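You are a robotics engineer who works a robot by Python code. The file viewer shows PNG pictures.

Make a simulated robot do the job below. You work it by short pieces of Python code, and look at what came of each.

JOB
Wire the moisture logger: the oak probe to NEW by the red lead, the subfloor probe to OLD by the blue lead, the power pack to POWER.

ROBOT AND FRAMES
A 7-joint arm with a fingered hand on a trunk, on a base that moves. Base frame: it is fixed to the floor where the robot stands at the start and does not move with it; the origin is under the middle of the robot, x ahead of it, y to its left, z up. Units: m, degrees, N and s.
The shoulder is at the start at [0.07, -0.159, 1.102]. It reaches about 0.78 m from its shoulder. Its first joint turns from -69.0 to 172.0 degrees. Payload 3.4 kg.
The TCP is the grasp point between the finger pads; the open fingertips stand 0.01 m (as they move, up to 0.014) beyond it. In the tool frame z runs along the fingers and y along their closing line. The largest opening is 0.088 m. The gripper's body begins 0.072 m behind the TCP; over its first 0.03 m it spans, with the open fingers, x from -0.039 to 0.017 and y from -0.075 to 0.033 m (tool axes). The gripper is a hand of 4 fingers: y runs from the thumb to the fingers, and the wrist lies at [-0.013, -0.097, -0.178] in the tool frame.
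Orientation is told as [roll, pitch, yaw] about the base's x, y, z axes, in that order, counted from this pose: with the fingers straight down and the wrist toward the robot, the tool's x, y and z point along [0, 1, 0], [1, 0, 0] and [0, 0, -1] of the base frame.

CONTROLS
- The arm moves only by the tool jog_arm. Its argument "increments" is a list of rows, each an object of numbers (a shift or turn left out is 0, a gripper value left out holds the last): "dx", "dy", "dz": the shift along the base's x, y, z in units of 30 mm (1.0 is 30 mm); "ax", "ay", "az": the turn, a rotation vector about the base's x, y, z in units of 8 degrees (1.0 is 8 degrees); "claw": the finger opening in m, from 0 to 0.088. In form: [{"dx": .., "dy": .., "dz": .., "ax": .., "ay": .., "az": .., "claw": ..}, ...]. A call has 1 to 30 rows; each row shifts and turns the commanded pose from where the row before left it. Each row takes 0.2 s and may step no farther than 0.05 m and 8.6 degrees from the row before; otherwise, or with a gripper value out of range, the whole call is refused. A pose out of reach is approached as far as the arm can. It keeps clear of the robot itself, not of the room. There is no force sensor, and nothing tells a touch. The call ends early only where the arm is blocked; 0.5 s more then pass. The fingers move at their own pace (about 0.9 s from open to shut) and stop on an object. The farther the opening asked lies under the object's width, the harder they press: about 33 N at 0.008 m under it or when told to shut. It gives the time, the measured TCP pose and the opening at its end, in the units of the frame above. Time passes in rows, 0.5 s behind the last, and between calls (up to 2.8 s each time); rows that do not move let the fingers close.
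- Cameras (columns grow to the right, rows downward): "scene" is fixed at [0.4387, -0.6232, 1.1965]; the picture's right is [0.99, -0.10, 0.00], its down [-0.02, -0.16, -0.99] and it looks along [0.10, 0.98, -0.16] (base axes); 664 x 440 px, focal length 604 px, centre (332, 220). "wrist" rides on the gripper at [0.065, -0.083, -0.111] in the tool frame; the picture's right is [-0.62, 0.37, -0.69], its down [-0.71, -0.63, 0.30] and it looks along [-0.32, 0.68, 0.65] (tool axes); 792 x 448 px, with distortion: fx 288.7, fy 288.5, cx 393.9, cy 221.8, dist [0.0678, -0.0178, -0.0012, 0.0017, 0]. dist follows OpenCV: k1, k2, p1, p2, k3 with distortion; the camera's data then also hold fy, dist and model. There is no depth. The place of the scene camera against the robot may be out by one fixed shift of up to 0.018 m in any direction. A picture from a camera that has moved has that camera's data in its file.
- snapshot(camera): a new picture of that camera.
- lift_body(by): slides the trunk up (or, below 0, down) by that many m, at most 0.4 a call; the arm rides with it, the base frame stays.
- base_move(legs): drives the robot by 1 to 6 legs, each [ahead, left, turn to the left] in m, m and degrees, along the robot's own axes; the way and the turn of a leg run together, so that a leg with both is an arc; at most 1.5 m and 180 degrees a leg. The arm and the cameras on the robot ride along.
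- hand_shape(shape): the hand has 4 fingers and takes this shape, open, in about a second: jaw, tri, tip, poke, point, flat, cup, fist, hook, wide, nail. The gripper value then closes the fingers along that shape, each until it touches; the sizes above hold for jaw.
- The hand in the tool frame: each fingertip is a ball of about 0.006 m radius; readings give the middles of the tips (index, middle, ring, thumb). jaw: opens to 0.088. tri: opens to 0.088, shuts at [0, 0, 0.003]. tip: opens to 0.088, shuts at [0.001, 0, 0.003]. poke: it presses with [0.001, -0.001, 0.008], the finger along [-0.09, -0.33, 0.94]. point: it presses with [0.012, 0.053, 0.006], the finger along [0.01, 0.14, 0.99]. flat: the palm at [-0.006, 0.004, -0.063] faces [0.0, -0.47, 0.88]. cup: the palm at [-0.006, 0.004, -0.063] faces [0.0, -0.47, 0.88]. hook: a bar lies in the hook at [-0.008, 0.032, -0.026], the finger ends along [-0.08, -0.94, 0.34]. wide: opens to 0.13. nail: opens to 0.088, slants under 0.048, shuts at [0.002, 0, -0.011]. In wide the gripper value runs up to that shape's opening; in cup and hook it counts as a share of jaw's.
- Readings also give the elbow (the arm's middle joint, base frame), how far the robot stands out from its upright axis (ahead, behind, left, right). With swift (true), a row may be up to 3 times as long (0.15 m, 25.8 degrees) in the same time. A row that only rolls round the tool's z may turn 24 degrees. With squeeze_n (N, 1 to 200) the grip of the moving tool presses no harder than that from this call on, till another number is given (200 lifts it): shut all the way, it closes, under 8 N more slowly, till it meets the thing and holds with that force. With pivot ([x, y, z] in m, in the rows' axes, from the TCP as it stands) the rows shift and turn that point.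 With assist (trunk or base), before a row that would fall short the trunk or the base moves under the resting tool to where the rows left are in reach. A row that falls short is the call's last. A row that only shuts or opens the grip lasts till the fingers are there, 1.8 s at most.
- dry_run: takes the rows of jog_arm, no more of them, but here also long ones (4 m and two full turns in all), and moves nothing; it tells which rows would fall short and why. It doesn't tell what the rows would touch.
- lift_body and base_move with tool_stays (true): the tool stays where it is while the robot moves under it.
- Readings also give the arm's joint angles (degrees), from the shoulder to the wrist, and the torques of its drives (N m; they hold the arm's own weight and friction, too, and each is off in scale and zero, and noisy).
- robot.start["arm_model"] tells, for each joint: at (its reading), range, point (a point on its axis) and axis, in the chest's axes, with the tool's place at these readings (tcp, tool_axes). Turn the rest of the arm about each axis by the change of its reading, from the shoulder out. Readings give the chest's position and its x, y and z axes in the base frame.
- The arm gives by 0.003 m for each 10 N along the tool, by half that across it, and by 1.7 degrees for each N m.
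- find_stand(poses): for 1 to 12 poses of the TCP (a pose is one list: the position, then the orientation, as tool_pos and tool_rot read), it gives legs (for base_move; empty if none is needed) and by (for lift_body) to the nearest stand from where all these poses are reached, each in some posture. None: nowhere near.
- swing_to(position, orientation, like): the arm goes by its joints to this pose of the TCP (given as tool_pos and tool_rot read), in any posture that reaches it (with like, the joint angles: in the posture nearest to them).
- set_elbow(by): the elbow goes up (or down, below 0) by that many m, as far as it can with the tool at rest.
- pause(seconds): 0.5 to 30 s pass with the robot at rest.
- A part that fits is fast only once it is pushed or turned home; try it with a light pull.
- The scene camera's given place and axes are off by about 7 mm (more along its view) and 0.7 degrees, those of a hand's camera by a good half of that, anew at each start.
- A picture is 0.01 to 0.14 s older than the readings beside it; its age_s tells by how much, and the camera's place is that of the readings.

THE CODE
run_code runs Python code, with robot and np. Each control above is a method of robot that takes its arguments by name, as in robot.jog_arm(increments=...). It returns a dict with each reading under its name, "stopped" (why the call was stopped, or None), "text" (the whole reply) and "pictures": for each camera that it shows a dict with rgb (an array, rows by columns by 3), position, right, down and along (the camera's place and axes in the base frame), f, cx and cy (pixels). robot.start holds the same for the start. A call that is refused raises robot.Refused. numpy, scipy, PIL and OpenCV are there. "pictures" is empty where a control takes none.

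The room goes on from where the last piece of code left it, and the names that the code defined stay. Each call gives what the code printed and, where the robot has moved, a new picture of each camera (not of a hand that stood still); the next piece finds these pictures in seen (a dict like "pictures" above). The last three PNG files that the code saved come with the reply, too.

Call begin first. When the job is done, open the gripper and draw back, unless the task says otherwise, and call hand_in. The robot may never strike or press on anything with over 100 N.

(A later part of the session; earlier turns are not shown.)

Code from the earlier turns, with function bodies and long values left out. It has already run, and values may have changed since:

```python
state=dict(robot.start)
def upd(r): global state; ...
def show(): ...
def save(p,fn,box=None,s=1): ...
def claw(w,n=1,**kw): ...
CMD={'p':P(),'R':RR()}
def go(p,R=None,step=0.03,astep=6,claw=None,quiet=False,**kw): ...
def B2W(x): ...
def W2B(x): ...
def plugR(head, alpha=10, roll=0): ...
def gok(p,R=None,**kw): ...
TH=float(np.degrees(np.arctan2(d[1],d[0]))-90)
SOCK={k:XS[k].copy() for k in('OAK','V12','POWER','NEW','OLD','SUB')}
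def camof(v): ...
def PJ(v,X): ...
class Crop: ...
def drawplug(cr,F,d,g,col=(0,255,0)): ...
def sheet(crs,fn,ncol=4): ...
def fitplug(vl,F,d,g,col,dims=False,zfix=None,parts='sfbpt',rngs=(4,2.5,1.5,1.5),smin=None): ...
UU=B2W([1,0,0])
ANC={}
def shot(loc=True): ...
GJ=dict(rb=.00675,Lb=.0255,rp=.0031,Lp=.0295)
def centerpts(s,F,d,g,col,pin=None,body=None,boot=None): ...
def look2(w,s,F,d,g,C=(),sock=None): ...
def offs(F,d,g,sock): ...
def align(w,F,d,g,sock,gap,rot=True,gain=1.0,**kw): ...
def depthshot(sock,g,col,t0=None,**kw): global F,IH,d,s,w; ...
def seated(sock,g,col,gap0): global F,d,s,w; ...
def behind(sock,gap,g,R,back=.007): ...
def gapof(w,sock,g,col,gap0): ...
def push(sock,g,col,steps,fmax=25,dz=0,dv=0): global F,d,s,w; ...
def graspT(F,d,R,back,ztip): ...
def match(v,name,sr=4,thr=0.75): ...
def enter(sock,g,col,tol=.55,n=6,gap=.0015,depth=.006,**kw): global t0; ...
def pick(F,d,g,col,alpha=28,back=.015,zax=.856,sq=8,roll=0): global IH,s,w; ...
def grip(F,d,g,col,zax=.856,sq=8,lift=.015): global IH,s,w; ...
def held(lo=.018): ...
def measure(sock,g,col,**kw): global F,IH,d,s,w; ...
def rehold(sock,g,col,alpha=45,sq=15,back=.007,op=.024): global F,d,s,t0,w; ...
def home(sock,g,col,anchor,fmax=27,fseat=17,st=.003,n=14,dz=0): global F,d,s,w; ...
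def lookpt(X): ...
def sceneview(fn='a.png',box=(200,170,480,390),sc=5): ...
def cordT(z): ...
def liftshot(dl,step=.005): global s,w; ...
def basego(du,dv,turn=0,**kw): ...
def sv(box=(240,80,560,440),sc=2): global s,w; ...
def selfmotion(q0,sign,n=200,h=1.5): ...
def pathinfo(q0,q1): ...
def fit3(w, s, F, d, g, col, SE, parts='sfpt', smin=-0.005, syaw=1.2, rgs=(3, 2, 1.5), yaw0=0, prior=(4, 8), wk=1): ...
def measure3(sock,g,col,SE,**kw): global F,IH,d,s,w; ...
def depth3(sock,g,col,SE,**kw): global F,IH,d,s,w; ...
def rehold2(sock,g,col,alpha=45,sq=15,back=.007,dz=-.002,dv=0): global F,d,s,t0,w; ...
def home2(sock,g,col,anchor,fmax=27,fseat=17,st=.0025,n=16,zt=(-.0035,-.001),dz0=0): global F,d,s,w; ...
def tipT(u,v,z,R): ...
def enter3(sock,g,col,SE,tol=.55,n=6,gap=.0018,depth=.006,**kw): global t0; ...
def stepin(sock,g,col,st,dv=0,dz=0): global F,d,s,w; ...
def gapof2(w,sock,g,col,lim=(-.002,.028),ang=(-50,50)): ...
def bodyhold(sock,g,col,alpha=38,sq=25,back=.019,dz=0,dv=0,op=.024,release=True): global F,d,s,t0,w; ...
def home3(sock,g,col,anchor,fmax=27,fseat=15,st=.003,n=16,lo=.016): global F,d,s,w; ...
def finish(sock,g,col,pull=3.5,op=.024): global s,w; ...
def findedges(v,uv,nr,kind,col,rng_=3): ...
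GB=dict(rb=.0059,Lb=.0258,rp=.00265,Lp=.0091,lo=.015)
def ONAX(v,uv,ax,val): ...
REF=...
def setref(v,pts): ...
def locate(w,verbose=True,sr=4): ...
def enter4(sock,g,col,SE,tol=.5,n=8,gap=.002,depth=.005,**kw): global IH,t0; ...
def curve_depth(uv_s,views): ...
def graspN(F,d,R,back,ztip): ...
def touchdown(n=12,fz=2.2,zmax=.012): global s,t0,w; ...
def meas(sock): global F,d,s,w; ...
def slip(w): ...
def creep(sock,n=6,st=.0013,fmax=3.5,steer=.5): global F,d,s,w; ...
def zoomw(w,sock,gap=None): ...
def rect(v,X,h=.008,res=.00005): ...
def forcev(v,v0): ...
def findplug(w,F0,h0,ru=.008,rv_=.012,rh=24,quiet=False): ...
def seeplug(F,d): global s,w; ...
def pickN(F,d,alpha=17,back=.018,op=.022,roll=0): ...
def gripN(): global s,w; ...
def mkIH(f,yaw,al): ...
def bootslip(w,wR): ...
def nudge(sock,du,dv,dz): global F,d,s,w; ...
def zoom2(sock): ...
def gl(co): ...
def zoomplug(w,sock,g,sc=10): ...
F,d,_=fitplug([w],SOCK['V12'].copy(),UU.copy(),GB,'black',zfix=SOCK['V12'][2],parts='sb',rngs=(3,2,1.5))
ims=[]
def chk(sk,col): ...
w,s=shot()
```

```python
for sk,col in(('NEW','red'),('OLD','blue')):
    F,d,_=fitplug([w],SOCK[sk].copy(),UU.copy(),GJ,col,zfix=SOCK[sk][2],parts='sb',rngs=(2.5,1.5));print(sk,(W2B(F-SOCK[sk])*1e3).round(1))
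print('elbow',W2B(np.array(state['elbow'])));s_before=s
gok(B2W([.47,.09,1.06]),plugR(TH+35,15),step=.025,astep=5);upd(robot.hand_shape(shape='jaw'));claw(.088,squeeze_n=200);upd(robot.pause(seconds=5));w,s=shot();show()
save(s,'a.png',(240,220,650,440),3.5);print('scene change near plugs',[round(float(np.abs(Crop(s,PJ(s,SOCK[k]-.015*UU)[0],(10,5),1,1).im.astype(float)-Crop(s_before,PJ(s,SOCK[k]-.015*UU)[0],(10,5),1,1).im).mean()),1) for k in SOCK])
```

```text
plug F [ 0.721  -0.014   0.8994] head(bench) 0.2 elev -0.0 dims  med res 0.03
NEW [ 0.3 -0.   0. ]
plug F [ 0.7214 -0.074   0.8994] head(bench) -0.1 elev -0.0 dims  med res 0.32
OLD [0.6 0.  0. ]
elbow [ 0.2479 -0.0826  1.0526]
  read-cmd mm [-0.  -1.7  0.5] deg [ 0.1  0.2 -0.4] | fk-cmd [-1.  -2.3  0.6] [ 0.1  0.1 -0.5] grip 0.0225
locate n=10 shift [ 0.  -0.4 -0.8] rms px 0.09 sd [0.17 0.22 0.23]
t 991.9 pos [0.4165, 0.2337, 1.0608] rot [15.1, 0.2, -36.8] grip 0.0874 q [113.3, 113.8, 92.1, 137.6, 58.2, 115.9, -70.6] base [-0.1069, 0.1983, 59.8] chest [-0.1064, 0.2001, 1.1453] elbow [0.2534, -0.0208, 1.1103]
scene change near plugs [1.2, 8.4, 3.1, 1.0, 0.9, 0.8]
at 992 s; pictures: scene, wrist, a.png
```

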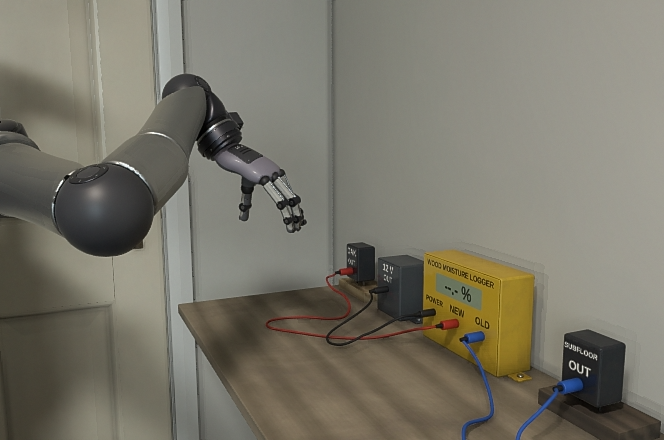

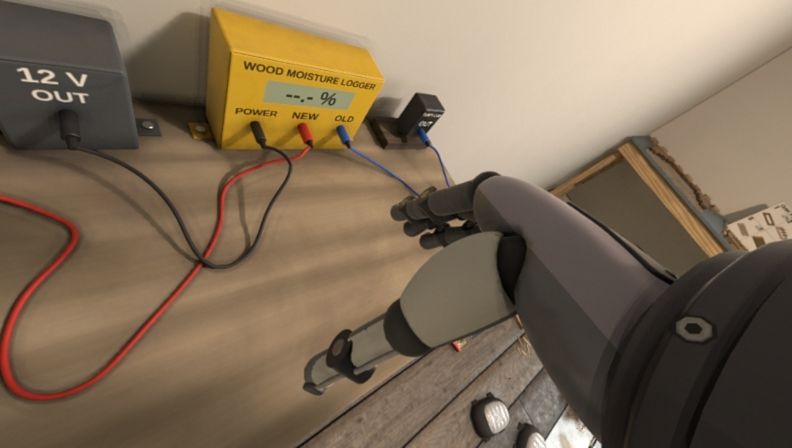

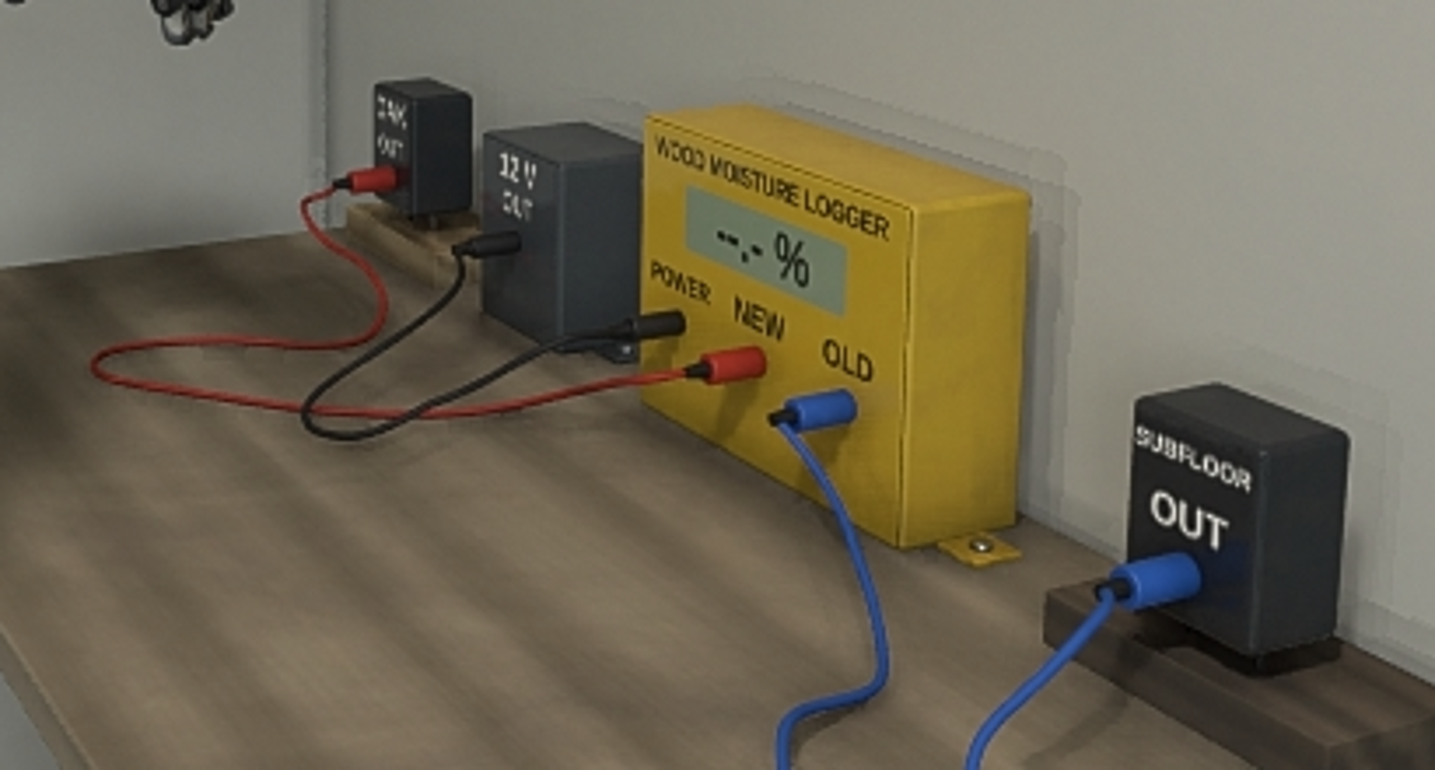

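Request:
hand_in()

```text
Handed in.
```

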